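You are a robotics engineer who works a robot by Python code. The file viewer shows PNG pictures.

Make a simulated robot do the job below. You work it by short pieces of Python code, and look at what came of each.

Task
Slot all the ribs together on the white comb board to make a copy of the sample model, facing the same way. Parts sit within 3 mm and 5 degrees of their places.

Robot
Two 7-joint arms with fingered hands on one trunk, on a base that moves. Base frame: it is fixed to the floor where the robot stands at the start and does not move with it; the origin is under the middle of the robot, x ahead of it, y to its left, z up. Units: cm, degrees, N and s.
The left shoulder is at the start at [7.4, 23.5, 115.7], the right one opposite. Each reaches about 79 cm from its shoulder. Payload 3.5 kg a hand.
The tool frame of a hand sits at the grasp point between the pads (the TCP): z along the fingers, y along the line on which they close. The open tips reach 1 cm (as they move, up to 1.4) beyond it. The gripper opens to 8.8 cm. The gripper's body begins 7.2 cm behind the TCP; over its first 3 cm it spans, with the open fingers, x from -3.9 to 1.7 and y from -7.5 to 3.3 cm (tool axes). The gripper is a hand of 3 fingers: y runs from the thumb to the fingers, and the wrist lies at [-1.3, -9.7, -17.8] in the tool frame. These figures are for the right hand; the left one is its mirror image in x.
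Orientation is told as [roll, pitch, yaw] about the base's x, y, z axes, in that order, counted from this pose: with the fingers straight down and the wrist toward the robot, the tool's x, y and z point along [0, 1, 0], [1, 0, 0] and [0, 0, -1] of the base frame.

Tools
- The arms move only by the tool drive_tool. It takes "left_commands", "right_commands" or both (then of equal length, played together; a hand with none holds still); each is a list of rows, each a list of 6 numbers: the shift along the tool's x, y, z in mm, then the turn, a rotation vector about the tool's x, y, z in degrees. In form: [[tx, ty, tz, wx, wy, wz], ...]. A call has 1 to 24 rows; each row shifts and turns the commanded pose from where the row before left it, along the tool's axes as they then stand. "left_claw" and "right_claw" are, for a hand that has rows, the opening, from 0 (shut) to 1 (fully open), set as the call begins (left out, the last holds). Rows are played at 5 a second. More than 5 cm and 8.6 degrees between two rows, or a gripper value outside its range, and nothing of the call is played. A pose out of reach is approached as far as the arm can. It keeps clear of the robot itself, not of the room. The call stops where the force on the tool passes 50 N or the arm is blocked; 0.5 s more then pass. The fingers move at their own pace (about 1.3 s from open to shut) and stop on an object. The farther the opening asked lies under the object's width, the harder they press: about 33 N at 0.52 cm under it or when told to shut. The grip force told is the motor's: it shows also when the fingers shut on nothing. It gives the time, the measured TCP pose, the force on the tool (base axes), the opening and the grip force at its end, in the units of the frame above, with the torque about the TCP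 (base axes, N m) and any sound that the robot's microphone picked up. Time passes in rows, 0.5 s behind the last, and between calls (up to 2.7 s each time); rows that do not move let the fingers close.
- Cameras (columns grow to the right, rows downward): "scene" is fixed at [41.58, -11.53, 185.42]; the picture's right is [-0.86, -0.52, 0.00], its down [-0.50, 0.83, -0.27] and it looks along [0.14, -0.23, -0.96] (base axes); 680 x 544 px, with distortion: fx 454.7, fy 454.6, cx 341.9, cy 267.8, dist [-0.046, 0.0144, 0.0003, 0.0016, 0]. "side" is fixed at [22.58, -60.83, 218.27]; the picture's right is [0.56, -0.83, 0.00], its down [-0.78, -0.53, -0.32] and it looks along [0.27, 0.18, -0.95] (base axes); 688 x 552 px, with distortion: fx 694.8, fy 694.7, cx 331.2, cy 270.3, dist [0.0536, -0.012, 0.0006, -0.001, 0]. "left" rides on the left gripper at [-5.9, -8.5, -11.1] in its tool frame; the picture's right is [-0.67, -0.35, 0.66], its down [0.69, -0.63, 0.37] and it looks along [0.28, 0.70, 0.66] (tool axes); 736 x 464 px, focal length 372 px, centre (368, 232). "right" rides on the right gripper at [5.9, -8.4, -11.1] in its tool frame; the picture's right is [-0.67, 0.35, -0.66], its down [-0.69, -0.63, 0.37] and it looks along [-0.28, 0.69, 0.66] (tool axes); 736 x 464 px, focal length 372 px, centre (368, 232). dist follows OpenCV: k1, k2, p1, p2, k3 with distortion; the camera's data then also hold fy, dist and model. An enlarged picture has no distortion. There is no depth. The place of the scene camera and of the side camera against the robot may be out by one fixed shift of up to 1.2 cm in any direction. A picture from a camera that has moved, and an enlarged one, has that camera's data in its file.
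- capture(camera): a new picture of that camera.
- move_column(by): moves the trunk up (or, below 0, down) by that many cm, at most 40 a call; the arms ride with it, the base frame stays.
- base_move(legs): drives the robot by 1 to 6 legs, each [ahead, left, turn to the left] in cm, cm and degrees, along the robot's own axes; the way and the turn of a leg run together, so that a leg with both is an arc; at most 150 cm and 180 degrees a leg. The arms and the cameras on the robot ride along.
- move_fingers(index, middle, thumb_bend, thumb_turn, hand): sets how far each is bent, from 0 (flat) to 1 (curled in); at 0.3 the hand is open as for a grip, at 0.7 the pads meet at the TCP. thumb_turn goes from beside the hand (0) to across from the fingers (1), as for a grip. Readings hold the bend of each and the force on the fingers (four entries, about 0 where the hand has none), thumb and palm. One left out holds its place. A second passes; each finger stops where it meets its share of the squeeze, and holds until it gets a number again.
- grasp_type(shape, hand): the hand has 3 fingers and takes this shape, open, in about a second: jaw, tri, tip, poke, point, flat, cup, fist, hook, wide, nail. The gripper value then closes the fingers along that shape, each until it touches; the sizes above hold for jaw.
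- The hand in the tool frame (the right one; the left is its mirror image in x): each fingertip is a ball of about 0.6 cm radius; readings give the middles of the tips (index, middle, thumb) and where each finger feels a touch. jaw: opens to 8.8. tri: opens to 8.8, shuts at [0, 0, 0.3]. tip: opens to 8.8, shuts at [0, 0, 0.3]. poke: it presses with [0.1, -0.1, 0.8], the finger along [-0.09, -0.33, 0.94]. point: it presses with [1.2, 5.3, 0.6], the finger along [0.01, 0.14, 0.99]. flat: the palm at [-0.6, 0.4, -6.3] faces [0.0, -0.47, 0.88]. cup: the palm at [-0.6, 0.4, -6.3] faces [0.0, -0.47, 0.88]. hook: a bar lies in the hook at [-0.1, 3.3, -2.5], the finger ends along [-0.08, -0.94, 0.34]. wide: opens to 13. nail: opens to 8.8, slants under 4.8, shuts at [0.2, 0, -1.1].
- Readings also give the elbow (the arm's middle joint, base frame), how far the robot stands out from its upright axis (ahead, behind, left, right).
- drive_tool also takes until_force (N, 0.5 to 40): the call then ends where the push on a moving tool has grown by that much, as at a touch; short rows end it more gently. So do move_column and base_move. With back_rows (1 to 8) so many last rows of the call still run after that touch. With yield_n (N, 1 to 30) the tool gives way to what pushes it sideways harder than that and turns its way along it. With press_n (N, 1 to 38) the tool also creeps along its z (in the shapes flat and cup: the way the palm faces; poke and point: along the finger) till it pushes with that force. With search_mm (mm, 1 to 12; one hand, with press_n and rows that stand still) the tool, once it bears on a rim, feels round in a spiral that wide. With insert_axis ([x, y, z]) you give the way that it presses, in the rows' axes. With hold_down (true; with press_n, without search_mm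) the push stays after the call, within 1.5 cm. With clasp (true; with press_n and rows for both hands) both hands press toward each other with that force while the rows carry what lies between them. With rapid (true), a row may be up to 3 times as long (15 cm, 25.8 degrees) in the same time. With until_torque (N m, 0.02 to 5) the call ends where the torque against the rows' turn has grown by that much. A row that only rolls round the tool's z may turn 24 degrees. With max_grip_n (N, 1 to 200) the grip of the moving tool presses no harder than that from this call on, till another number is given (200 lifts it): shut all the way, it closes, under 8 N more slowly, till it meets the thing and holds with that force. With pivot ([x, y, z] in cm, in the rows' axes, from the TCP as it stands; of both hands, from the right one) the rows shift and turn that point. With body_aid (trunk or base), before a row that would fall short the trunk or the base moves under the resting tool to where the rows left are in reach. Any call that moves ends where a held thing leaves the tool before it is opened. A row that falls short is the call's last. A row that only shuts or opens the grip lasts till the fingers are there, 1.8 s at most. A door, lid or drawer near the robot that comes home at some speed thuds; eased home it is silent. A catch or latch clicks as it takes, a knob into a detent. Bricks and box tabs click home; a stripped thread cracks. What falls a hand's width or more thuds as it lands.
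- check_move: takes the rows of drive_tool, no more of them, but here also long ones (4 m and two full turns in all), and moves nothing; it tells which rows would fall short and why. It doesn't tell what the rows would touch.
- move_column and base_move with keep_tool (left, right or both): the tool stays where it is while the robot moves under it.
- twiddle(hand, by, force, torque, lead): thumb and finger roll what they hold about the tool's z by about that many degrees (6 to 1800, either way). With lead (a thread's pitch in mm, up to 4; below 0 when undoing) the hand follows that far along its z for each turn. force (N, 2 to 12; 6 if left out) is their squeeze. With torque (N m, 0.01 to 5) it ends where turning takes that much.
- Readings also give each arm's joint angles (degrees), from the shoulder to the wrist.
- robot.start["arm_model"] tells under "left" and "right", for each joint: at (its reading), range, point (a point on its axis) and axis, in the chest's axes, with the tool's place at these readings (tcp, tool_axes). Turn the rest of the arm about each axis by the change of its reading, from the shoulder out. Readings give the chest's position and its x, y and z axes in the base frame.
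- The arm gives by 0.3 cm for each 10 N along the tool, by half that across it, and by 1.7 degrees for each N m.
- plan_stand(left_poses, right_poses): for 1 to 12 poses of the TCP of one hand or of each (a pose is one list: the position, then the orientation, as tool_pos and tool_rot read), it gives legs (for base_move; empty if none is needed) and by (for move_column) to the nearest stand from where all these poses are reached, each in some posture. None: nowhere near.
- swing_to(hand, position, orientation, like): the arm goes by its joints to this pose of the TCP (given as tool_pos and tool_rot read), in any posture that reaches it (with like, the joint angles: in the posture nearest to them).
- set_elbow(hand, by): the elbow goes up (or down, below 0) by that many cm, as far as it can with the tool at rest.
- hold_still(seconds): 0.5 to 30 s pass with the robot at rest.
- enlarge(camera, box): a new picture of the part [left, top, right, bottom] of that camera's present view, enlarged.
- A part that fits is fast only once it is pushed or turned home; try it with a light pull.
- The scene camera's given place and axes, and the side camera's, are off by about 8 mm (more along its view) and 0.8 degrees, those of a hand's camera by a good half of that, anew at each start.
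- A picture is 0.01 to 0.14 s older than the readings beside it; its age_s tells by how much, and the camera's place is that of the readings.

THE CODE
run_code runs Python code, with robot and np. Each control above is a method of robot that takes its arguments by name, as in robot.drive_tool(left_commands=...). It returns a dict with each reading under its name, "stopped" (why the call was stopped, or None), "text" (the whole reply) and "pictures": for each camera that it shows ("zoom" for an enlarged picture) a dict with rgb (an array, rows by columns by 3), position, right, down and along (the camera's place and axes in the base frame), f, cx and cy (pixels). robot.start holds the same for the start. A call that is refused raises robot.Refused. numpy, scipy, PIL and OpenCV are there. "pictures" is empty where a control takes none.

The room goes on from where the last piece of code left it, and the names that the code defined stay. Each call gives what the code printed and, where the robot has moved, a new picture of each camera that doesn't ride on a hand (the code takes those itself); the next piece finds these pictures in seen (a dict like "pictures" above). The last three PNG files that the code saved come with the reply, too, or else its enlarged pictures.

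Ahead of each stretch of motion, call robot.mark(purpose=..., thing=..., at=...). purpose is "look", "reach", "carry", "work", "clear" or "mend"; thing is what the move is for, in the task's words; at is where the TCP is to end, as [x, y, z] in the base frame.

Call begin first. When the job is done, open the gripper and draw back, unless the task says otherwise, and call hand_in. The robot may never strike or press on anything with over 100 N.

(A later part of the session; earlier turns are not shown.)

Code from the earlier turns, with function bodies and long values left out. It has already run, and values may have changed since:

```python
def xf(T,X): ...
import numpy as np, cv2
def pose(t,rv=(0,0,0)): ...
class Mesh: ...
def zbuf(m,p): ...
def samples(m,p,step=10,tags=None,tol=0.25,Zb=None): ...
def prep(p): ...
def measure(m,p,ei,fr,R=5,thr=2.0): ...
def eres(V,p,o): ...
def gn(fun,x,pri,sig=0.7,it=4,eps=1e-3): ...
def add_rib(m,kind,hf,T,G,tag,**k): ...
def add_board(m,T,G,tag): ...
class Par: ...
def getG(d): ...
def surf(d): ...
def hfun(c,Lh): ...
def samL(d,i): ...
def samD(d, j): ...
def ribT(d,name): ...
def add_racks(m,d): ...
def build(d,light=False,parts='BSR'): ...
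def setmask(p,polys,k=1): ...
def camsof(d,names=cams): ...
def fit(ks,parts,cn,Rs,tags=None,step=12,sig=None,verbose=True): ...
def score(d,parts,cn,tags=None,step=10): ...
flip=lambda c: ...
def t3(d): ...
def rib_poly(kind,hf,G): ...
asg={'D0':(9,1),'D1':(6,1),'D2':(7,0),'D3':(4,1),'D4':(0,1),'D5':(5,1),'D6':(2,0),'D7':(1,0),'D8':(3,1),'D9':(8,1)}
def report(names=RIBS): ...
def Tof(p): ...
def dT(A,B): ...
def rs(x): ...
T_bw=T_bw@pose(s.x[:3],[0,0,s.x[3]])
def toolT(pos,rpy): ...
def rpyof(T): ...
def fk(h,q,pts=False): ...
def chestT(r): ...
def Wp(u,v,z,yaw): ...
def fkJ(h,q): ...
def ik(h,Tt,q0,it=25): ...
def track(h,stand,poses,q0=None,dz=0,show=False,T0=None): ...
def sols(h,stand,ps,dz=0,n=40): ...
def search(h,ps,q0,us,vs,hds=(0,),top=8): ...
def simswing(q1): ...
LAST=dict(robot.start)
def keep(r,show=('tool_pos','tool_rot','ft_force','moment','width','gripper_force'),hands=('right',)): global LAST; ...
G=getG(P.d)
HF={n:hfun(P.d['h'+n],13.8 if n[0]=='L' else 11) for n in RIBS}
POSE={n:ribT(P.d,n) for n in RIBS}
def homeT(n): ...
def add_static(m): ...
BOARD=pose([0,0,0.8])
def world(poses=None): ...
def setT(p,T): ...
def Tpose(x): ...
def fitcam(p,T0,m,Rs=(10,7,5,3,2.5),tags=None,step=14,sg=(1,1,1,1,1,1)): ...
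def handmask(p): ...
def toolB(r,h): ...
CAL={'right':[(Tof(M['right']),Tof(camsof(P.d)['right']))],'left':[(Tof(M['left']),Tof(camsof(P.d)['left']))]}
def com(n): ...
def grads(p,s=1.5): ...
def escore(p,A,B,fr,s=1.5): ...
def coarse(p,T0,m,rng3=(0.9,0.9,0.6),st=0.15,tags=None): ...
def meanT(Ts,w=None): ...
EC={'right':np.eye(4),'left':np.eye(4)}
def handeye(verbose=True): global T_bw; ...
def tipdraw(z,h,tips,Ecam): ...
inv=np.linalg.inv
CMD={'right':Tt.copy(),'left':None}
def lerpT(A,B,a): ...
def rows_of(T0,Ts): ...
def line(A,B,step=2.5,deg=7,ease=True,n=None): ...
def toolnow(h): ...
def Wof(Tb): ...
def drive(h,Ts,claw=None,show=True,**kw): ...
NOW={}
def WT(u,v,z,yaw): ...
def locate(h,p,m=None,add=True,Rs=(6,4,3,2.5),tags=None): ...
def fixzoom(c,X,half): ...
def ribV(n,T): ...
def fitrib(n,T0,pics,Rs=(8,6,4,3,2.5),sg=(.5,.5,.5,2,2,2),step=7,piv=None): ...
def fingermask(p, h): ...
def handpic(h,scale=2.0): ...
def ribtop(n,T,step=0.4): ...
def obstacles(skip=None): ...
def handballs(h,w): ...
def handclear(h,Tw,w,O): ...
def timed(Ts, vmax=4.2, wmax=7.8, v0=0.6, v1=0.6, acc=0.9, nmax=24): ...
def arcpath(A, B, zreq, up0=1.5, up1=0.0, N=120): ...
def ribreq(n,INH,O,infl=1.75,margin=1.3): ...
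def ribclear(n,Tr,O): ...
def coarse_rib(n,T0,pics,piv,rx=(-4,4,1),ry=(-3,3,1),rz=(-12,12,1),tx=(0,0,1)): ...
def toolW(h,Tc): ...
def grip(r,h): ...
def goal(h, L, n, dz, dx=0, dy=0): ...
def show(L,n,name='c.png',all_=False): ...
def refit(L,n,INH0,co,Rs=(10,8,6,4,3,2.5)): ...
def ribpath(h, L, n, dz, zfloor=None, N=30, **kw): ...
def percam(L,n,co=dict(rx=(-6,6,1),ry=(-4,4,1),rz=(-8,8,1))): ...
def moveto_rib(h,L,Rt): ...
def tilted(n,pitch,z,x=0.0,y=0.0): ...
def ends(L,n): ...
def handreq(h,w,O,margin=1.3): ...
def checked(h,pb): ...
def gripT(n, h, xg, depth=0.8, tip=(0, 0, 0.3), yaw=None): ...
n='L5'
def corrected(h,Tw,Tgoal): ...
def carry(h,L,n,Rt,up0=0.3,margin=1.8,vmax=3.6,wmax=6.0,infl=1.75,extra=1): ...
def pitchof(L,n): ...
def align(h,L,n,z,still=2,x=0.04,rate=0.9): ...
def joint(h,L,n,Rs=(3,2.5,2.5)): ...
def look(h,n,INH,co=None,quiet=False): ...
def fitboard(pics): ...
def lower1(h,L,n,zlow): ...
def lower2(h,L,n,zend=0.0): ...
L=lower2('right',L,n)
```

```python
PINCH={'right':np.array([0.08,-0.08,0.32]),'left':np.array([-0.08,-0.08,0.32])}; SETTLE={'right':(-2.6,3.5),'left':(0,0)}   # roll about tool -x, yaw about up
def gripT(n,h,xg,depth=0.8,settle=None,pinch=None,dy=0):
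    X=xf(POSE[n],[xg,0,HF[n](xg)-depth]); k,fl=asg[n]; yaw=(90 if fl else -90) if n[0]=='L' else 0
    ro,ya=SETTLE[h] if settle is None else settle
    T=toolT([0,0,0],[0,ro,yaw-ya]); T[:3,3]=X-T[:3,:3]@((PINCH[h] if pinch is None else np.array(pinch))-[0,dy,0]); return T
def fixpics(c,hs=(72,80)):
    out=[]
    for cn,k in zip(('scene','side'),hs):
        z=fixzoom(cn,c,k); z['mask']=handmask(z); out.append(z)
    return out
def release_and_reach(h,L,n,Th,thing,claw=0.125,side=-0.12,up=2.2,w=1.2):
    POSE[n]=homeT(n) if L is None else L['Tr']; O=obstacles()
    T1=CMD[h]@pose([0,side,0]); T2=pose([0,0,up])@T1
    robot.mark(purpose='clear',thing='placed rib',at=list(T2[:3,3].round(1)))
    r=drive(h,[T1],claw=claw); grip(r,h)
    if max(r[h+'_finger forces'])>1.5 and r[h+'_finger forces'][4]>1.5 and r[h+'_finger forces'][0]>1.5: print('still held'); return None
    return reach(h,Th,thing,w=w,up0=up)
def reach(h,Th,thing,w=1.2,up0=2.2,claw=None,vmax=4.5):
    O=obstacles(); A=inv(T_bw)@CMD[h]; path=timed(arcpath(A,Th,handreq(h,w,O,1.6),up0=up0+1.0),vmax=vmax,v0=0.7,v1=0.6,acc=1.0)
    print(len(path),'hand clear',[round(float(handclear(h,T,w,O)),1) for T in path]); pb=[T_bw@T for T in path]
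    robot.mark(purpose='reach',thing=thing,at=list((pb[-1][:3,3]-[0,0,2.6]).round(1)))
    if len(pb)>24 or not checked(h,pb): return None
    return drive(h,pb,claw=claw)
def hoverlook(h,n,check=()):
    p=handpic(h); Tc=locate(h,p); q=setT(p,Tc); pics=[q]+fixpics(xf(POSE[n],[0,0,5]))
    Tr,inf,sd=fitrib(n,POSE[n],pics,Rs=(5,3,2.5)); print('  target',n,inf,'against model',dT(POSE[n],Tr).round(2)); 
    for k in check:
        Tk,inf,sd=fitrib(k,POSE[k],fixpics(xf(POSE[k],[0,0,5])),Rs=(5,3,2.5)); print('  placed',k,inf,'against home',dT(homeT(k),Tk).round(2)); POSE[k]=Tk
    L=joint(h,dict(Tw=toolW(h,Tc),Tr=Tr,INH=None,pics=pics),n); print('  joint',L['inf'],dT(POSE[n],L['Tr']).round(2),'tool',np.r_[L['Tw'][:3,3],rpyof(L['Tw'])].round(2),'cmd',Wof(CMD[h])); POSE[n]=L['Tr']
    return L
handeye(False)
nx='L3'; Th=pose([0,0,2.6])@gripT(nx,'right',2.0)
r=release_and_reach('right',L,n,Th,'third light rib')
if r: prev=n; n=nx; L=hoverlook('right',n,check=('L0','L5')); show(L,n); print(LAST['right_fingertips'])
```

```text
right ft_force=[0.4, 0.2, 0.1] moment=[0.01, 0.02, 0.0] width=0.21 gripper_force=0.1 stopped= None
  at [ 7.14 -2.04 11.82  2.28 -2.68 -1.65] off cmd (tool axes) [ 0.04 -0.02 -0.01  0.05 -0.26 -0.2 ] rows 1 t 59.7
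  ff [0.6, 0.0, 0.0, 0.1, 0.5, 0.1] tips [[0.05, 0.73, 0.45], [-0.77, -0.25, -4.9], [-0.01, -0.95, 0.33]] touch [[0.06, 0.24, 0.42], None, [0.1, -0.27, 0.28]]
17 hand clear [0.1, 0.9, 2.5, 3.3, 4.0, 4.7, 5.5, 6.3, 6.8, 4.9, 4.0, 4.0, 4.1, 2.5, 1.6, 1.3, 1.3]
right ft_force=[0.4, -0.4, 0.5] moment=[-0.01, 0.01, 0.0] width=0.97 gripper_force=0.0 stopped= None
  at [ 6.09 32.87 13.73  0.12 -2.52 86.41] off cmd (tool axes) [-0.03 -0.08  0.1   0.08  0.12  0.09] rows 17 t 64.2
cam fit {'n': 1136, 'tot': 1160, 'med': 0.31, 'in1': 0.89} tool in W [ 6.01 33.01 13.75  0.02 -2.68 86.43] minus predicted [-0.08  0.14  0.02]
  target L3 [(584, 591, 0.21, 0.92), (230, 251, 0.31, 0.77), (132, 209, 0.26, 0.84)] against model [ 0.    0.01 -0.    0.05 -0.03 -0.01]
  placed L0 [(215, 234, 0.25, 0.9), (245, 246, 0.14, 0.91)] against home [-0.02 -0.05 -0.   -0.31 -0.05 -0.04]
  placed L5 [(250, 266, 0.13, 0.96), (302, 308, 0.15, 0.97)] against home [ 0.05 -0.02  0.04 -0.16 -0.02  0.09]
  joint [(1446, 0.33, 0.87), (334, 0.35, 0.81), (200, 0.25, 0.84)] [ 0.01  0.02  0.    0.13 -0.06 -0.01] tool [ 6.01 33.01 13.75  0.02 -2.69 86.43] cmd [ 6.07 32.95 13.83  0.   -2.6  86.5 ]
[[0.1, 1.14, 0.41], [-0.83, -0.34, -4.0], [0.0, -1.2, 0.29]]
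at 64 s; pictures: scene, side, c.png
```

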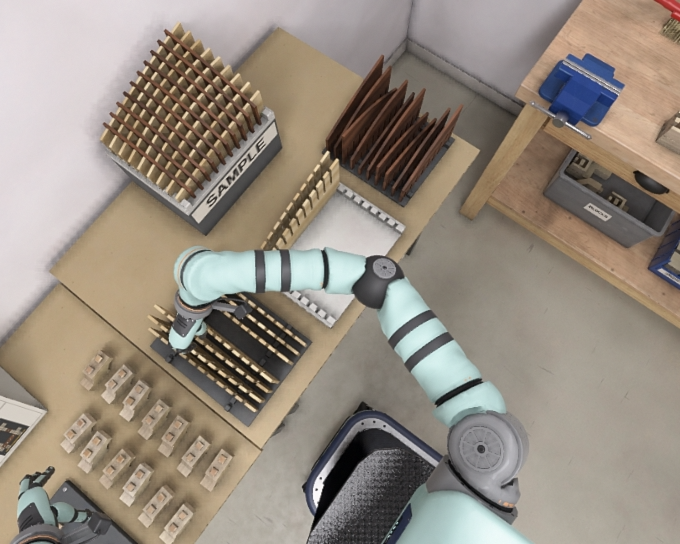

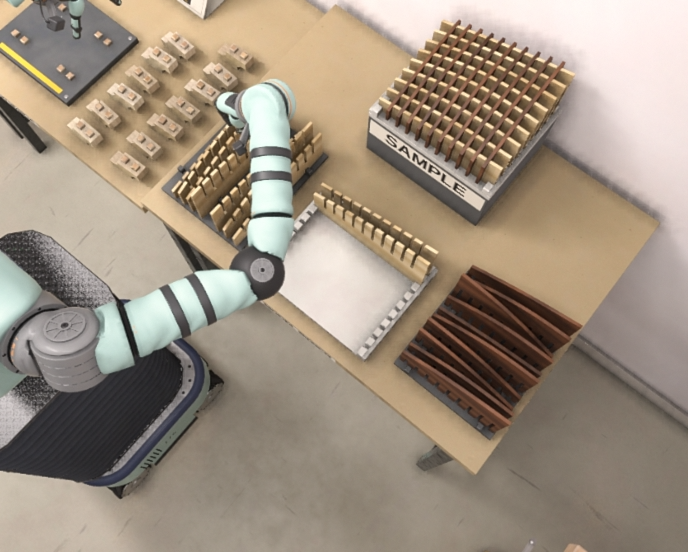

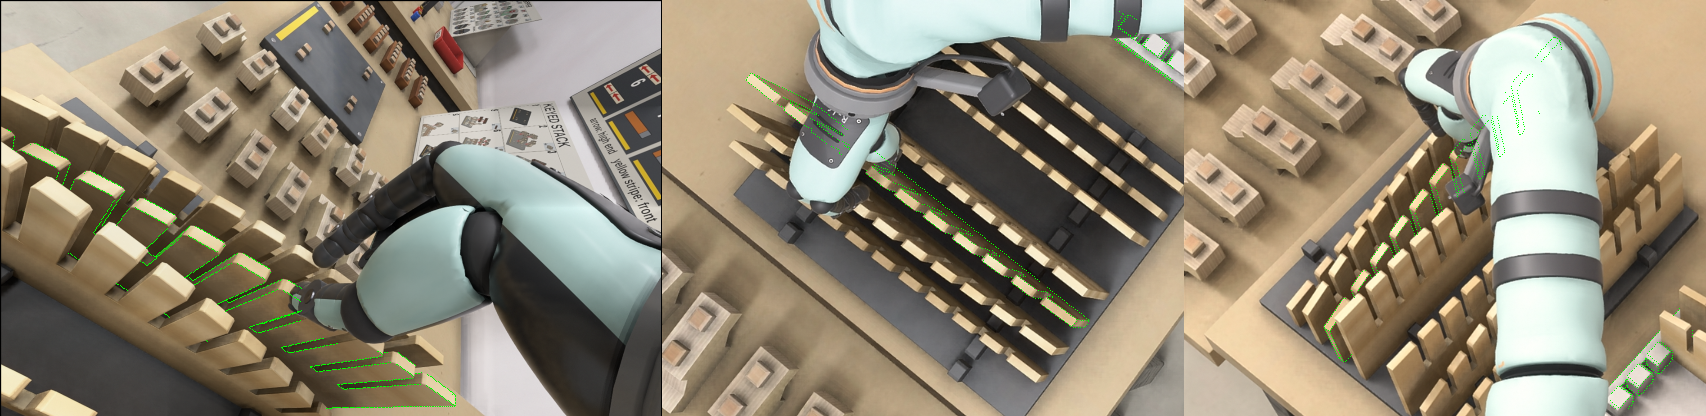

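```python
def pick(h,L,n,Tg,force=8):
    Tgc=corrected(h,L['Tw'],Tg); d=Tgc[2,3]-CMD[h][2,3]
    Ts=[]
    for a,b in ((0.6,0.2),(1,0.5),(1,0.8),(1,1)):
        T=lerpT(CMD[h],Tgc,a); T[2,3]=CMD[h][2,3]+b*d; Ts.append(T)
    r=drive(h,Ts,until_force=3.5)
    if r['stopped'] is not None: return None
    r=drive(h,[Tgc]*2,claw=0,max_grip_n=force); grip(r,h); ff=r[h+'_finger forces']
    if ff[0]<2 or ff[4]<3: print('weak grip'); return None
    return dict(Tw=Tg,Tr=POSE[n],INH=inv(Tg)@POSE[n])
def liftout(h,L,n,Rt,thing,side=3.0,margin=2.3):
    O=obstacles(n); Dc=inv(L['Tw'])@inv(T_bw)@CMD[h]; B=Rt@inv(L['INH'])
    robot.mark(purpose='carry',thing=thing,at=list((T_bw@homeT(n)@inv(L['INH']))[:3,3].round(1)))
    full=arcpath(L['Tw'],B,ribreq(n,L['INH'],O,infl=2.2,margin=margin),up0=2.5)
    k=next(i for i,T in enumerate(full) if np.linalg.norm((T-full[0])[:2,3])>side)
    path=timed(full[:k+1],vmax=2.8,v0=0.4,v1=0.7,acc=0.6)
    print(len(path),'rib clear',[round(float(ribclear(n,T@L['INH'],O)),1) for T in path]); pb=[T_bw@T@Dc for T in path]
    if not checked(h,pb): return None
    r=drive(h,pb); grip(r,h)
    return look(h,n,L['INH'],co=dict(rx=(-6,6,2),ry=(-6,6,2),rz=(-10,10,2)))
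L1_=pick('right',L,n,gripT(n,'right',2.0,dy=-0.04))
if L1_: L=liftout('right',L1_,n,tilted(n,-2.5,2.7),'third light rib to slot 7 of the comb board'); show(L,n)
```

```text
right ft_force=[0.2, 0.1, -0.3] moment=[-0.02, -0.04, 0.0] width=0.97 gripper_force=0.2 stopped= None
  at [ 6.1  32.81 11.25  0.08 -2.58 86.48] off cmd (tool axes) [ 0.02 -0.04  0.06 -0.07  0.1   0.08] rows 4 t 65.7
right ft_force=[0.2, -0.7, -0.1] moment=[0.0, 0.03, 0.01] width=0.08 gripper_force=8.0 stopped= None
  at [ 5.99 32.76 11.24  0.11 -2.48 86.49] off cmd (tool axes) [ 0.13 -0.1   0.07  0.03  0.13  0.07] rows 2 t 66.8
  ff [8.1, 0.1, 0.0, 0.0, 7.9, 0.0] tips [[-0.01, 0.5, 0.41], [-0.82, -0.28, -4.24], [0.05, -0.92, 0.19]] touch [[0.11, 0.09, 0.35], None, [0.02, -0.38, 0.34]]
10 rib clear [0.0, 0.2, 1.8, 1.7, 1.7, 1.7, 2.7, 4.0, 4.4, 4.5]
right ft_force=[-0.1, 0.1, -1.2] moment=[0.01, -0.03, -0.04] width=0.04 gripper_force=7.8 stopped= None
  at [ 5.99 29.67 26.6  -0.28 -2.05 78.82] off cmd (tool axes) [-0.01 -0.13  0.1   0.29 -0.07 -0.19] rows 10 t 69.4
  ff [8.1, 0.0, 0.1, 0.1, 8.2, 0.1] tips [[0.19, 0.45, 0.35], [-0.72, -0.1, -4.87], [0.12, -0.78, 0.28]] touch [[0.14, 0.2, 0.42], None, [0.13, -0.37, 0.31]]
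  look: cam 378 0.88 coarse 1.51 fit [(1280, 0.42, 0.82), (384, 1.14, 0.42), (314, 0.83, 0.58)] 
  tool [ 6.16 29.67 26.58  0.05 -2.22 79.06] cmd [ 6.   29.79 26.71 -0.2  -2.35 78.63] 
  moved in hand [-0.01 -0.04 -0.03 -0.21 -1.63  2.83] rib against home [-29.68  -0.44  14.94   0.88  -1.57  85.4 ]
at 69 s; pictures: scene, side, c.png
```

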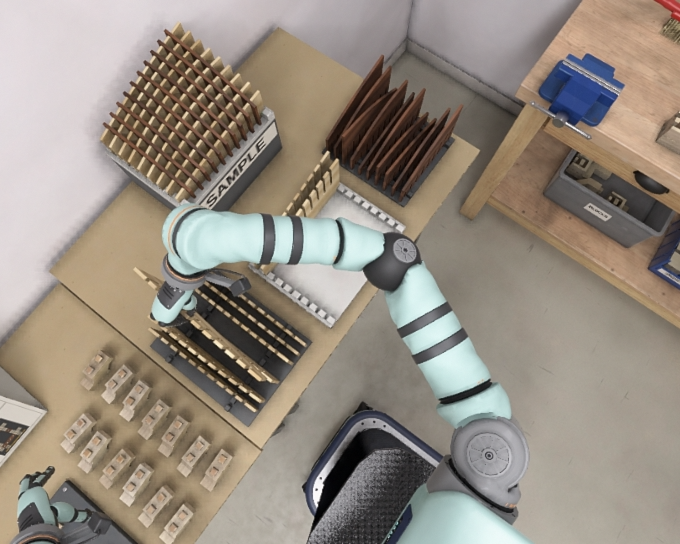

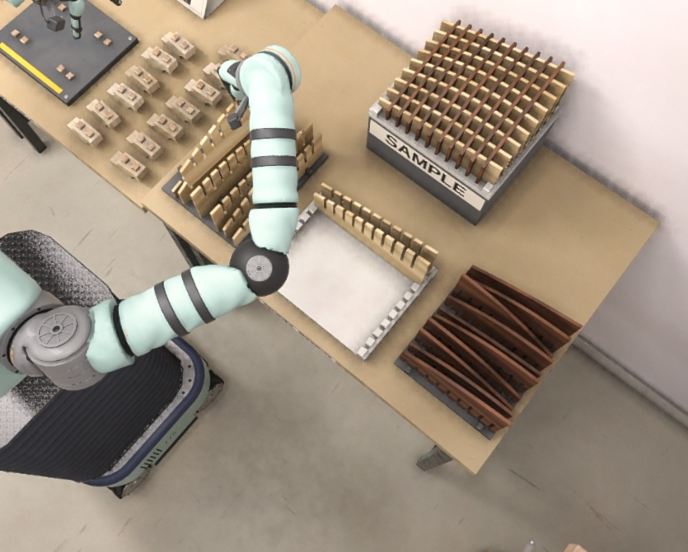

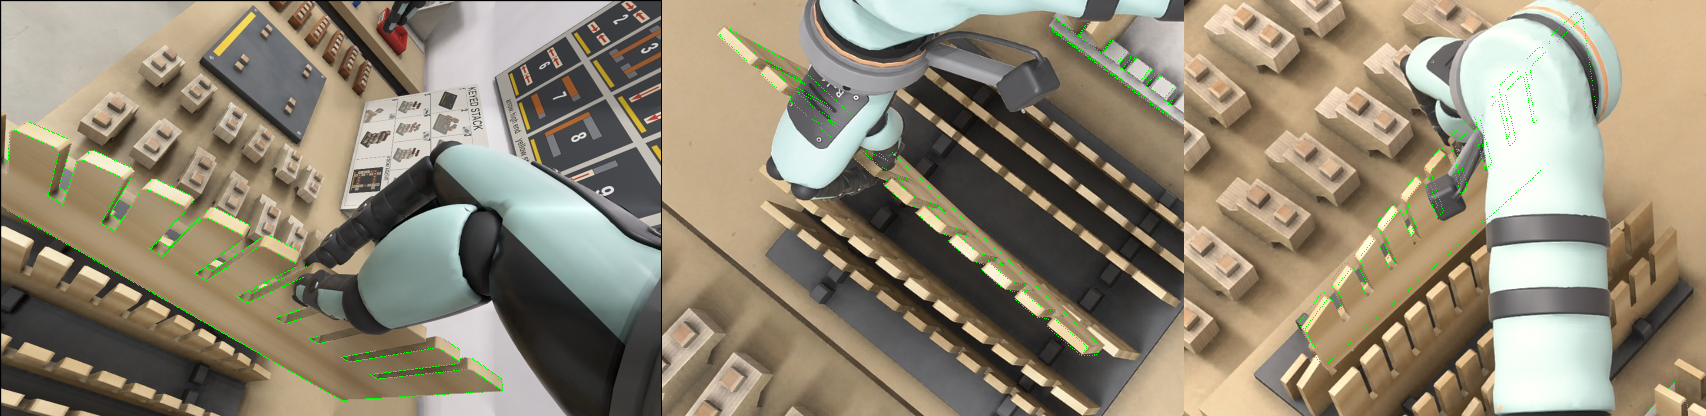

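```python
def togo(h,L,n,Rt,**k):
    pb=carry(h,L,n,Rt,**{**dict(vmax=4.0,wmax=7.0,extra=2),**k})
    if len(pb)>24: pb=carry(h,L,n,Rt,**{**k,**dict(vmax=4.6,wmax=8.0,extra=2)})
    if len(pb)>24 or not checked(h,pb): return None
    r=drive(h,pb); grip(r,h); L=look(h,n,L['INH'],co=dict(rx=(-4,4,1),ry=(-3,3,1),rz=(-7,7,1))); ends(L,n); return L
def yawed(Rt,a): return Rt@pose([2,0,0],[0,0,a])@pose([-2,0,0])
L=togo('right',L,n,yawed(tilted(n,-2.0,2.8),2.0)) or L; show(L,n)
```

```text
22 rib clear [4.5, 5.4, 6.1, 6.3, 6.3, 6.4, 6.6, 7.0, 7.6, 7.7, 6.6, 5.6, 5.0, 4.5, 4.1, 1.4, 1.3, 1.3, 1.4, 1.4, 1.3, 1.0] hand clear 2.0
right ft_force=[-0.3, 0.6, -1.1] moment=[0.01, 0.0, 0.01] width=0.04 gripper_force=8.1 stopped= None
  at [ 5.09 -1.41 14.96 -0.55 -2.48 -4.4 ] off cmd (tool axes) [ 0.14  0.11  0.11  0.22  0.02 -0.35] rows 24 t 75.0
  ff [8.5, 0.1, 0.0, 0.0, 8.4, 0.0] tips [[0.08, 0.61, 0.38], [-0.72, -0.1, -4.87], [0.16, -0.74, 0.23]] touch [[0.11, 0.36, 0.37], None, [0.11, -0.31, 0.24]]
  look: cam 1032 0.85 coarse 1.54 fit [(1889, 0.38, 0.8), (296, 0.89, 0.56), (286, 1.14, 0.44)] 
  tool [ 5.   -1.45 15.   -0.6  -2.49 -4.52] cmd [ 4.97 -1.54 15.06 -0.56 -2.7  -4.75] 
  moved in hand [-0.09 -0.08  0.16 -0.22 -1.93 -6.99] rib against home [ 0.04  0.17  3.44 -0.2  -4.22 -5.2 ]
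  ends against home (along, across, up): [[0.13, 1.42, 2.43], [-0.06, -1.07, 4.46]]
at 75 s; pictures: scene, side, c.png
```

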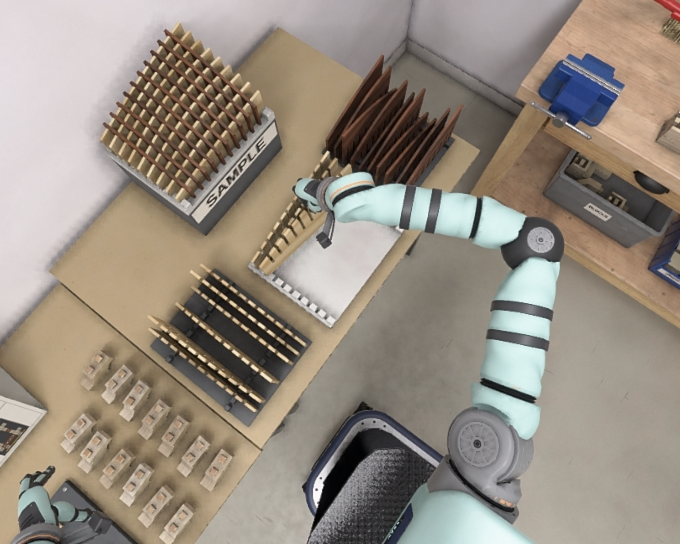

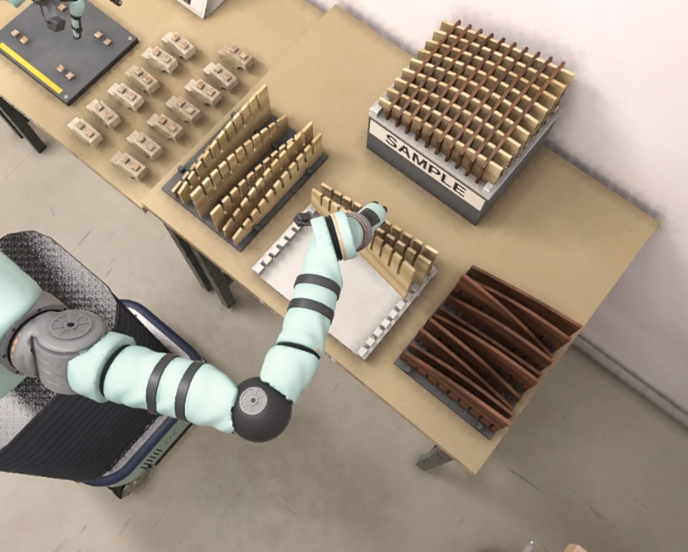

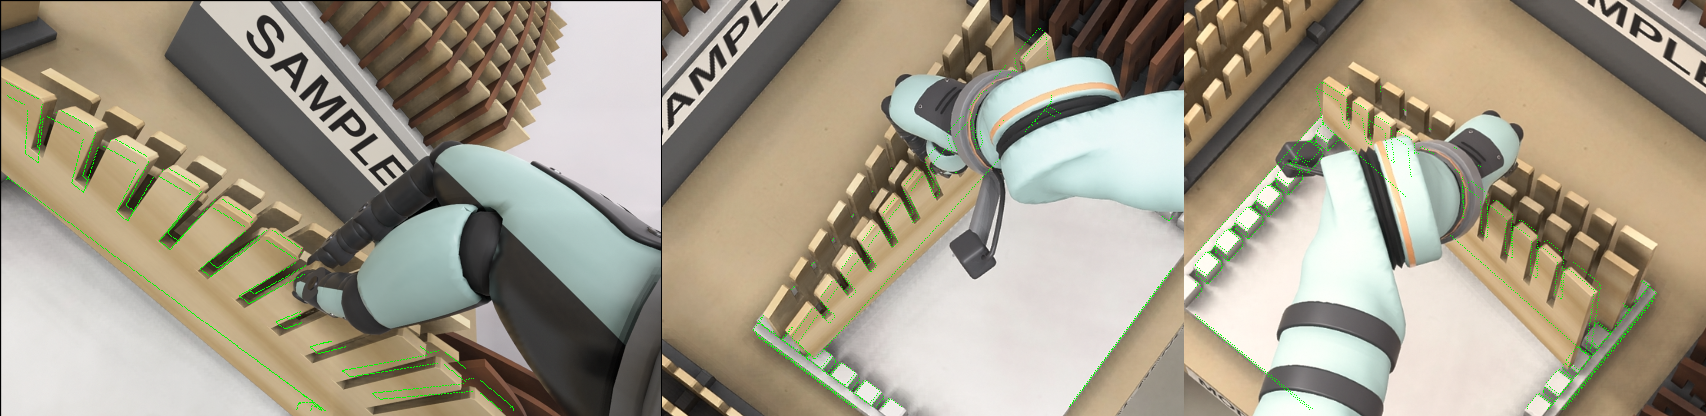

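```python
def good(L): return L['inf'][0][2]>0.7 and max(i[2] for i in L['inf'][1:])>0.65
def wide(h,L,n,INH0):
    piv=xf(inv(INH0),[0,0,0.3]); T1,o=coarse_rib(n,L['Tw']@INH0,L['pics'][:1],piv,rx=(-12,12,2),ry=(-8,8,2),rz=(-20,20,2))
    T1,o=coarse_rib(n,T1,L['pics'],piv,rx=(-2,2,1),ry=(-2,2,1),rz=(-2,2,1),tx=(-.2,.2,.2))
    Tr,inf,sd=fitrib(n,T1,L['pics'],Rs=(8,6,4,3)); L=joint(h,dict(L,Tr=Tr),n)
    print('  wide: %.2f'%o[0,0],L['inf'],'moved in hand',dT(INH0@pose(piv),L['INH']@pose(piv)).round(2),'rib against home',dT(homeT(n),L['Tr']).round(2)); return L
look0=look
def look(h,n,INH,co=None):
    L=look0(h,n,INH,co)
    return L if good(L) else wide(h,L,n,INH)
L=wide('right',L,n,L['INH']); ends(L,n); Ts=percam(L,n,dict(rx=(-2,2,1),ry=(-2,2,1),rz=(-3,3,1))); print('tips',xf(inv(L['INH']),np.array(LAST['right_fingertips'])).round(2)); show(L,n)
Tk,inf,sd=fitrib('L5',POSE['L5'],L['pics'][1:]); print(inf,dT(homeT('L5'),Tk).round(2))
```

```text
wide: 2.50 [(2349, 0.31, 0.88), (401, 0.32, 0.84), (419, 0.18, 0.89)] moved in hand [ 0.08  0.13 -0.22 -5.94  0.92 -3.77] rib against home [-0.13 -0.62  3.34 -6.03 -3.02 -9.16]
  ends against home (along, across, up): [[0.06, 1.53, 2.5], [-0.33, -2.77, 4.18]]
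[(886, 887, 0.37, 0.91)] [-0.13 -0.61  3.33 -5.98 -3.02 -9.13]
[(266, 281, 0.21, 0.86)] [-0.12 -0.64  3.35 -6.22 -3.07 -9.29]
[(289, 308, 0.16, 0.86)] [-0.13 -0.64  3.38 -6.08 -3.02 -9.18]
tips [[ 1.97  0.61 10.55]
 [ 3.1  -0.77 15.6 ]
 [ 2.   -0.75 10.5 ]]
[(228, 292, 0.44, 0.64), (235, 296, 0.31, 0.78)] [ 0.07  0.    0.1  -1.39 -0.14  0.01]
at 75 s; pictures: c.png
```

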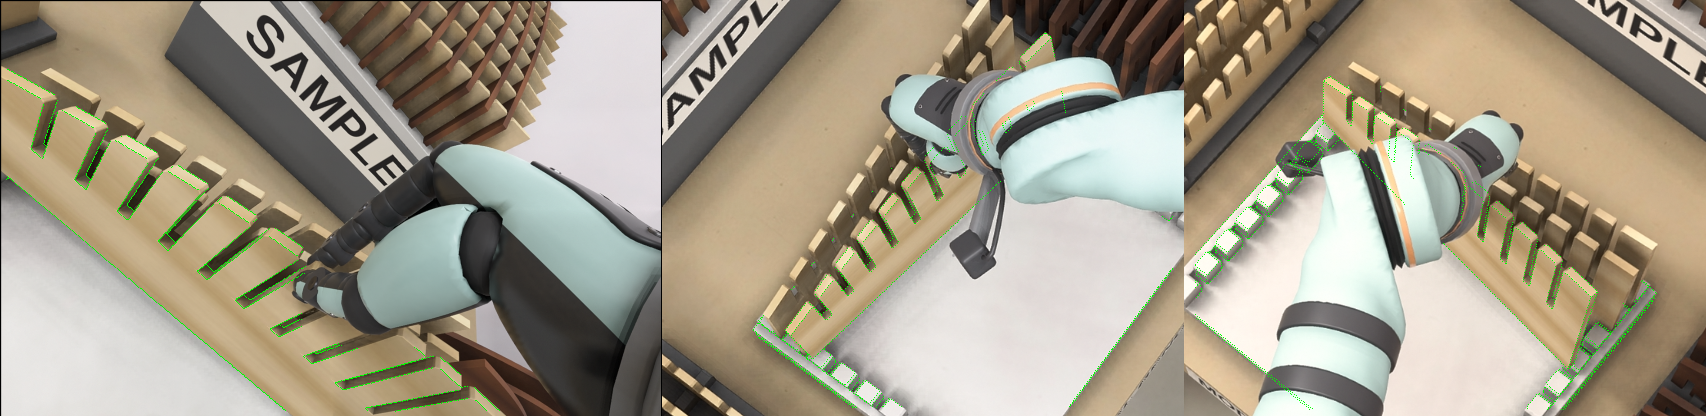

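```python
L=align('right',L,n,2.35,rate=1.2); show(L,n)
```

```text
right ft_force=[-0.4, -0.1, -1.2] moment=[0.01, 0.0, -0.03] width=0.03 gripper_force=7.8 stopped= None
  at [ 4.77 -1.68 14.75 -0.32 -8.37  4.36] off cmd (tool axes) [-0.04  0.01  0.09  0.12  0.19  0.21] rows 12 t 77.5
  ff [8.5, 0.1, 0.0, 0.0, 8.5, 0.0] tips [[0.08, 0.61, 0.38], [-0.72, -0.1, -4.87], [-0.03, -0.71, 0.22]] touch [[0.11, 0.33, 0.42], None, [0.03, -0.3, 0.26]]
  look: cam 1162 0.83 coarse 1.35 fit [(2311, 0.4, 0.78), (345, 1.12, 0.45), (322, 1.57, 0.34)] 
  tool [ 4.71 -1.64 14.73 -0.36 -8.42  4.39] cmd [ 4.74 -1.64 14.83 -0.54 -8.49  4.57] 
  moved in hand [ 0.12 -0.08  0.08 -1.34 -1.36  5.54] rib against home [ 0.44 -0.53  3.07 -1.29 -4.14  5.1 ]
  wide: 2.68 [(2775, 0.4, 0.86), (384, 0.2, 0.88), (422, 0.21, 0.86)] moved in hand [ 0.09  0.02  0.    0.08 -1.6   8.68] rib against home [ 0.46 -0.25  2.97  0.09 -4.39  8.26]
  ends against home (along, across, up): [[0.64, -2.23, 1.91], [0.27, 1.73, 4.02]]
at 78 s; pictures: scene, side, c.png
```

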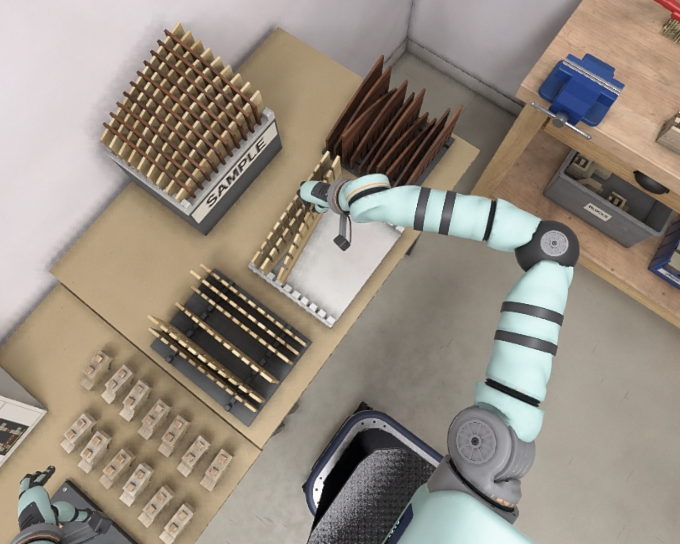

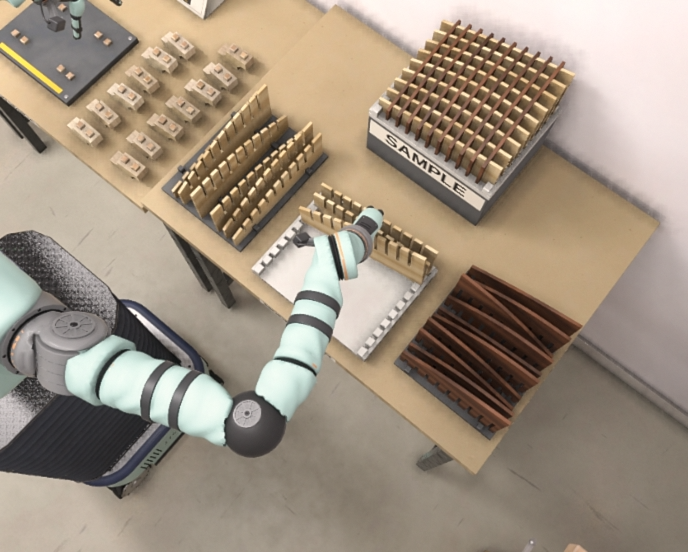

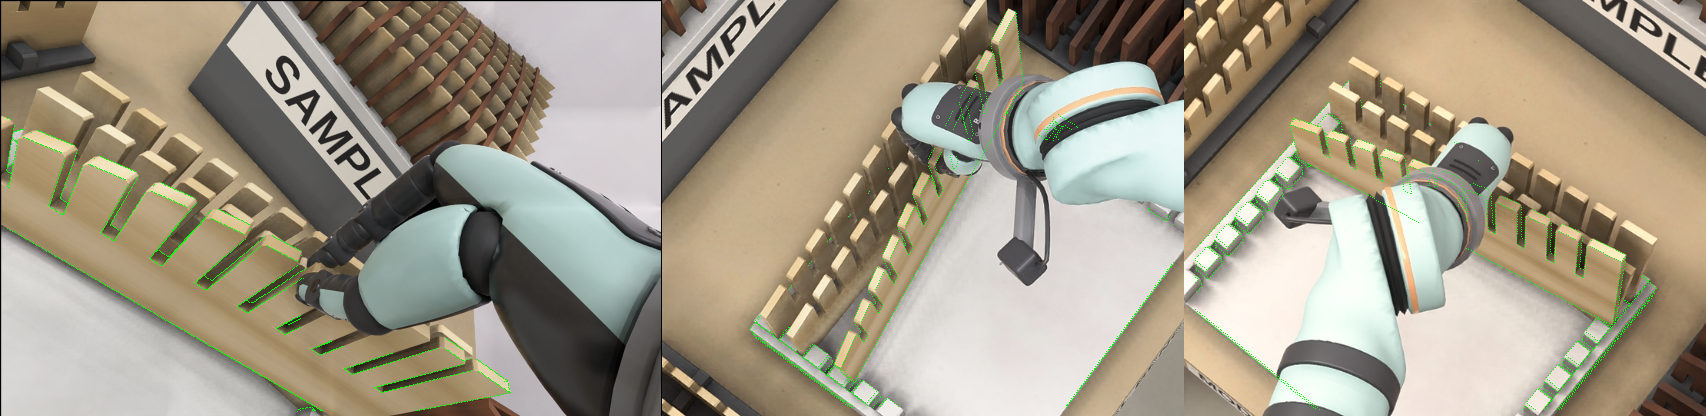

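```python
L=align('right',L,n,2.3,rate=0.8,still=1); show(L,n); print('tips',xf(inv(L['INH']),np.array(LAST['right_fingertips'])).round(2))
```

```text
right ft_force=[0.3, 0.3, -0.5] moment=[-0.04, -0.03, 0.03] width=0.03 gripper_force=8.4 stopped= None
  at [ 4.71 -1.18 15.15 -0.55 -8.28 -3.32] off cmd (tool axes) [ 0.01 -0.09  0.06  0.43  0.03 -0.37] rows 12 t 80.2
  ff [8.5, 0.0, 0.1, 0.0, 8.6, 0.0] tips [[0.08, 0.61, 0.38], [-0.72, -0.1, -4.87], [-0.03, -0.71, 0.22]] touch [[0.09, 0.32, 0.33], None, [-0.01, -0.27, 0.33]]
  look: cam 1135 0.85 coarse 2.95 fit [(2502, 0.4, 0.86), (393, 0.17, 0.89), (405, 0.57, 0.71)] 
  tool [ 4.76 -1.19 15.1  -0.49 -8.4  -3.35] cmd [ 4.78 -1.19 15.22 -0.53 -8.72 -3.69] 
  moved in hand [-0.03 -0.01  0.01 -0.12  0.75 -1.02] rib against home [-0.14 -0.05  3.37 -0.35 -3.75 -0.52]
  ends against home (along, across, up): [[-0.11, 0.07, 2.47], [-0.17, -0.17, 4.27]]
tips [[ 1.98  0.63 10.54]
 [ 3.   -0.9  15.57]
 [ 2.02 -0.7  10.49]]
at 80 s; pictures: scene, side, c.png
```

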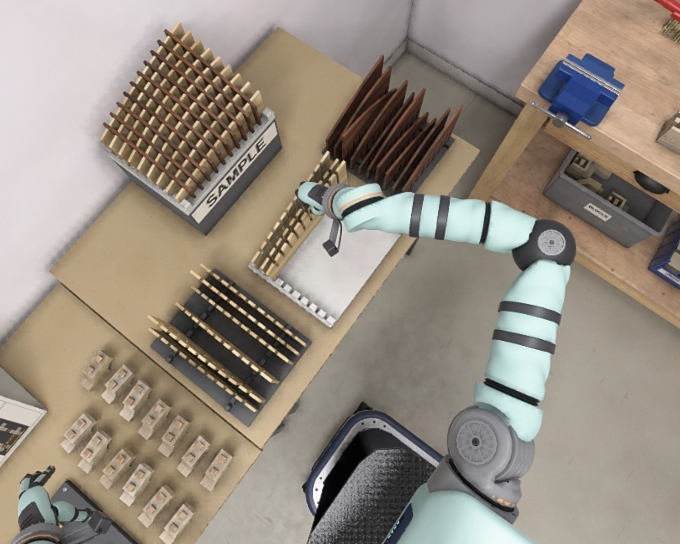

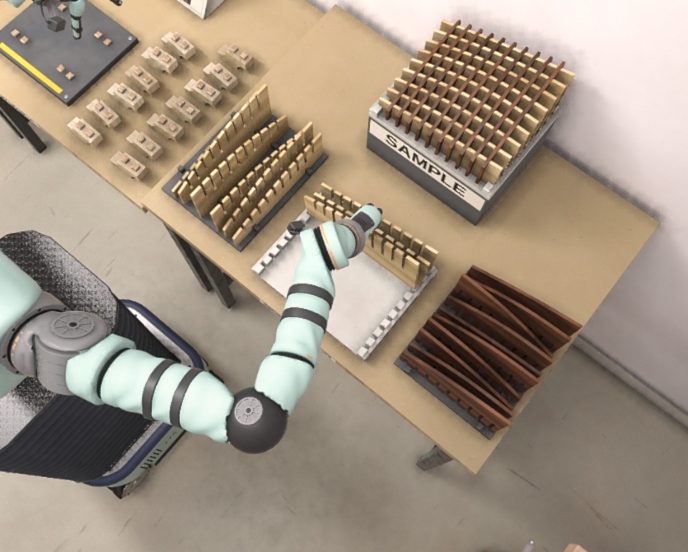

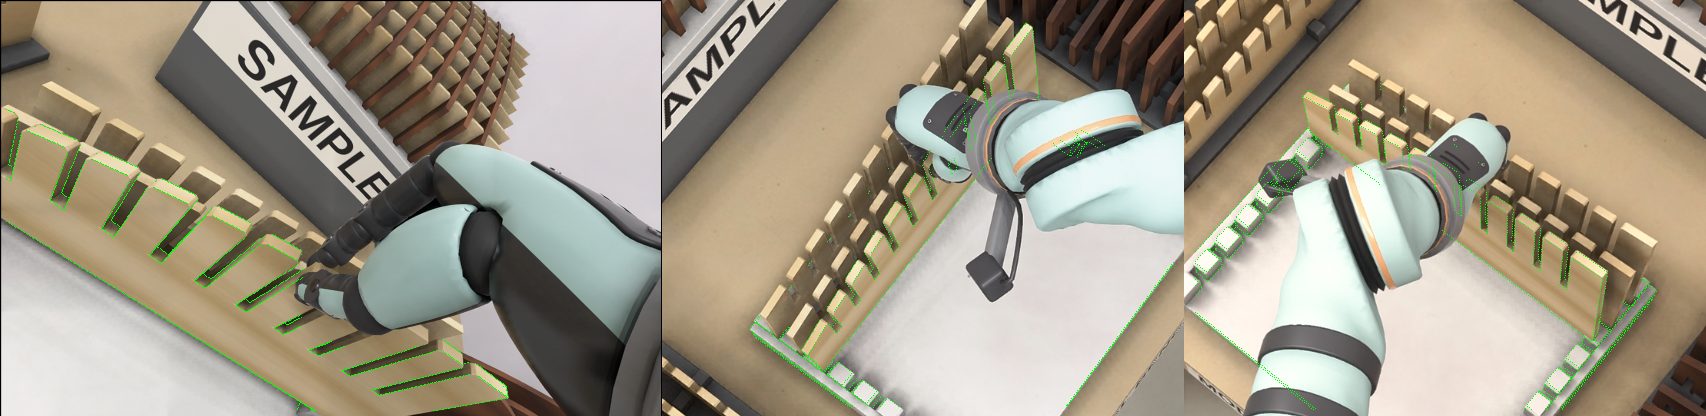

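```python
def isin(L,n,zl):
    e=xf(inv(homeT(n))@L['Tr'],[[-13.8,0,0],[13.8,0,0]]); lo=e[np.argmin(e[:,2])]; hi=e[np.argmax(e[:,2])]
    return lo[2]<zl and abs(lo[1])<0.15 and abs(hi[1])<0.45 and good(L)
L=lower1('right',L,n,0.35)
if isin(L,n,0.9) and LAST['stopped'] is None: L=lower2('right',L,n)
show(L,n)
```

```text
ends against home (along, across, up): [[-0.11, 0.07, 2.47], [-0.17, -0.17, 4.27]]
right ft_force=[-0.1, 0.2, -1.1] moment=[0.02, 0.02, 0.0] width=0.03 gripper_force=8.5 stopped= None
  at [ 4.85 -1.24 13.04 -0.51 -8.95 -3.33] off cmd (tool axes) [ 0.1   0.05  0.07  0.1  -0.02  0.17] rows 10 t 82.6
  ff [8.6, 0.1, 0.1, 0.1, 8.4, 0.0] tips [[0.08, 0.61, 0.38], [-0.72, -0.1, -4.87], [-0.03, -0.71, 0.22]] touch [[0.14, 0.32, 0.33], None, [0.06, -0.3, 0.33]]
  look: cam 1235 0.86 coarse 2.86 fit [(2608, 0.45, 0.89), (387, 0.15, 0.9), (416, 0.28, 0.89)] 
  tool [ 4.76 -1.31 13.05 -0.56 -8.98 -3.38] cmd [ 4.78 -1.34 13.11 -0.51 -9.05 -3.16] 
  moved in hand [ 0.01  0.01 -0.   -0.28 -0.06  0.42] rib against home [ 0.02 -0.01  1.32 -0.07 -3.91 -0.16]
  ends against home (along, across, up): [[0.05, 0.03, 0.38], [-0.02, -0.05, 2.26]]
  ends against home (along, across, up): [[0.05, 0.03, 0.38], [-0.02, -0.05, 2.26]]
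right ft_force=[0.0, 1.4, -0.1] moment=[-0.01, 0.0, 0.0] width=0.04 gripper_force=8.1 stopped= stopped in row 8 (right hand): the force on the tool changed by as much as was asked; the commanded pose now lies on the row's line, as far along as the tool got
  at [ 4.77 -1.6  12.24  2.21 -8.98 -3.2 ] off cmd (tool axes) [ 0.52  0.05 -0.54 -0.07 -1.17 -0.42] rows 9 t 84.7
  ff [8.8, 0.0, 0.0, 0.0, 8.9, 0.0] tips [[0.08, 0.61, 0.38], [-0.72, -0.1, -4.87], [-0.03, -0.71, 0.22]] touch [[0.07, 0.35, 0.25], None, [0.1, -0.29, 0.25]]
  look: cam 1223 0.83 coarse 2.88 fit [(2557, 0.38, 0.86), (377, 0.2, 0.89), (401, 0.23, 0.9)] 
  tool [ 4.79 -1.66 12.29  2.05 -9.02 -3.24] cmd [ 4.78 -2.09 11.67  3.44 -8.89 -3.62] 
  moved in hand [-0.02  0.    0.03 -0.25 -1.14 -0.42] rib against home [ 0.07  0.02  0.63 -0.11 -2.48 -0.04]
  ends against home (along, across, up): [[0.08, 0.03, 0.03], [0.05, 0.01, 1.22]]
at 85 s; pictures: scene, side, c.png
```

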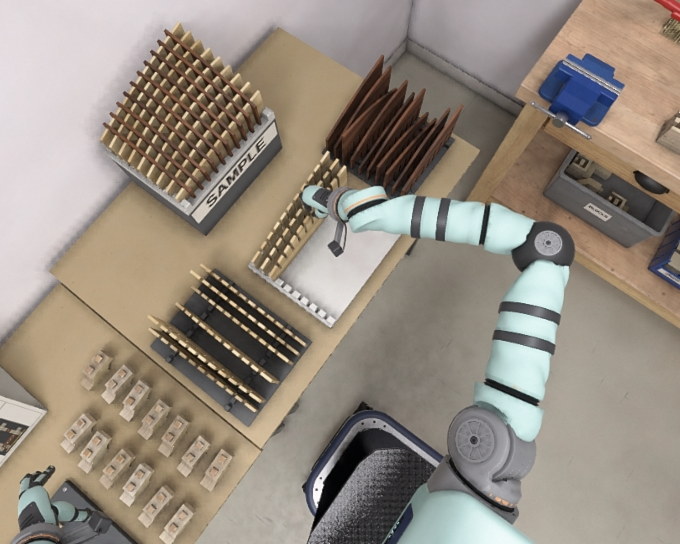

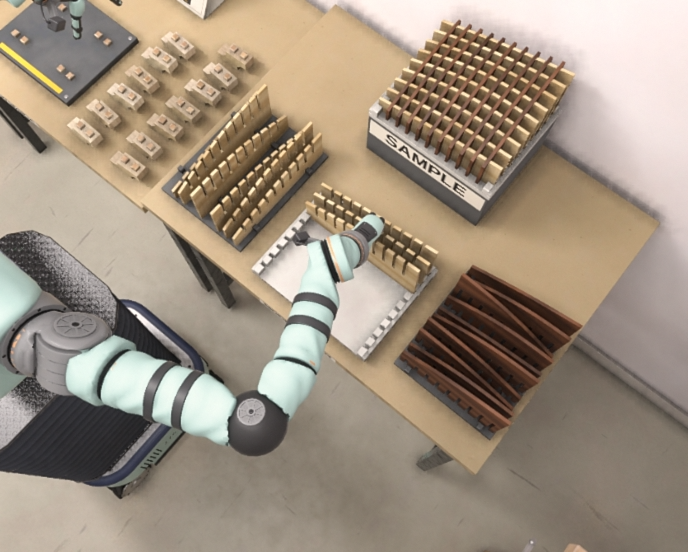

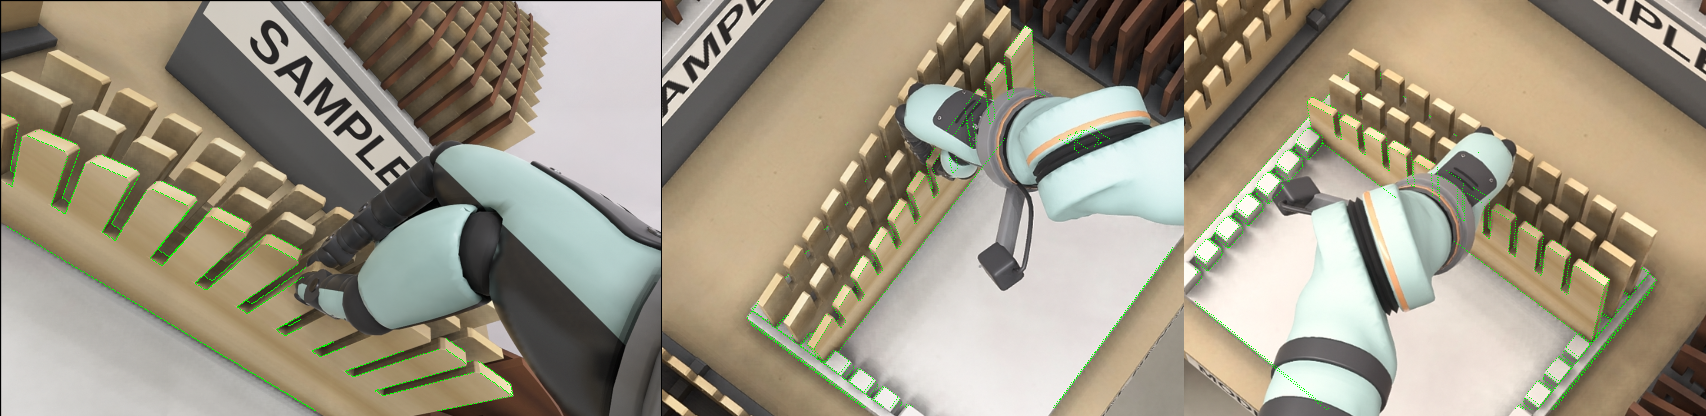

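```python
def drive(h,Ts,claw=None,show=True,**kw):
    rows=rows_of(CMD[h],Ts); a={h+'_commands':rows}; T0=CMD[h].copy()
    if claw is not None: a[h+'_claw']=float(claw)
    r=robot.drive_tool(**a,**kw); keep(r,hands=(h,) if show else (),show=('ft_force','moment','width','gripper_force'))
    CMD[h]=Ts[-1].copy(); Tn=toolnow(h); NOW[h]=Tn
    if r['stopped'] is not None:
        al=[T0]+list(Ts); c=[lerpT(al[i],al[i+1],a) for i in range(len(Ts)) for a in np.linspace(0,1,11)]
        CMD[h]=min(c,key=lambda T:np.linalg.norm(dT(T,Tn)*[1,1,1,.3,.3,.3]))
    if show: print('  at',Wof(Tn),'off cmd',dT(CMD[h],Tn).round(2),'rows',len(rows),'t',r['clock'])
    snd=[l for l in r['text'].split('\n') if 'sound' in l or 'heard' in l]
    if snd: print('  SOUND',snd)
    return r
CMD['right']=T_bw@L['Tw']
def lower2(h,L,n,zend=0.0,x=0.03,pre=False):
    # x: how far the low corner is set toward its own end
    p_=pitchof(L,n); x=-x*np.sign(-p_); z0=ends(L,n)[:,2].min()
    keys=[(p_,z) for z in np.linspace(z0,0.08+zend,max(2,int((z0-zend)/0.25)+1))[1:]]*(2 if pre else 1)
    k=max(1,int(np.ceil(abs(p_)/0.55))); keys+=[(p_*(1-(i+1)/k)+1e-4*np.sign(p_),zend+(0.02 if i<k-1 else 0)) for i in range(k)]
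    Ts=[moveto_rib(h,L,tilted(n,a,z,x)) for a,z in keys]; Ts=[lerpT(CMD[h],Ts[0],0.5)]+Ts
    r=drive(h,Ts,until_force=4); grip(r,h)
    L=look(h,n,L['INH'],co=dict(rx=(-2,2,1),ry=(-3,3,1),rz=(-1,1,1))); ends(L,n); return L
L=lower2('right',L,n,x=0.04,pre=True); show(L,n)
```

```text
ends against home (along, across, up): [[0.08, 0.03, 0.03], [0.05, 0.01, 1.22]]
right ft_force=[0.1, -0.1, 0.9] moment=[0.0, -0.01, -0.01] width=0.0 gripper_force=8.0 stopped= None
  at [ 4.68 -2.01 11.77  4.78 -8.73 -3.67] off cmd [ 0.02 -0.05 -0.2   0.25  0.21  0.09] rows 8 t 86.6
  ff [8.3, 0.0, 0.0, 0.1, 8.2, 0.0] tips [[0.06, 0.41, 0.41], [-0.72, -0.1, -4.87], [0.05, -0.88, 0.34]] touch [[0.06, 0.17, 0.25], None, [-0.1, -0.38, 0.35]]
  look: cam 1183 0.86 coarse 2.66 fit [(2514, 0.36, 0.87), (357, 0.16, 0.86), (377, 0.21, 0.9)] 
  tool [ 4.66 -2.   11.65  4.81 -8.87 -3.7 ] cmd [ 4.76 -2.02 11.58  4.56 -8.98 -3.59] 
  moved in hand [ 0.01 -0.11 -0.06  1.38 -0.2   0.07] rib against home [-0.06  0.03  0.01  1.28  0.05 -0.01]
  ends against home (along, across, up): [[-0.06, 0.03, 0.02], [-0.06, 0.03, 0.0]]
at 87 s; pictures: scene, side, c.png
```

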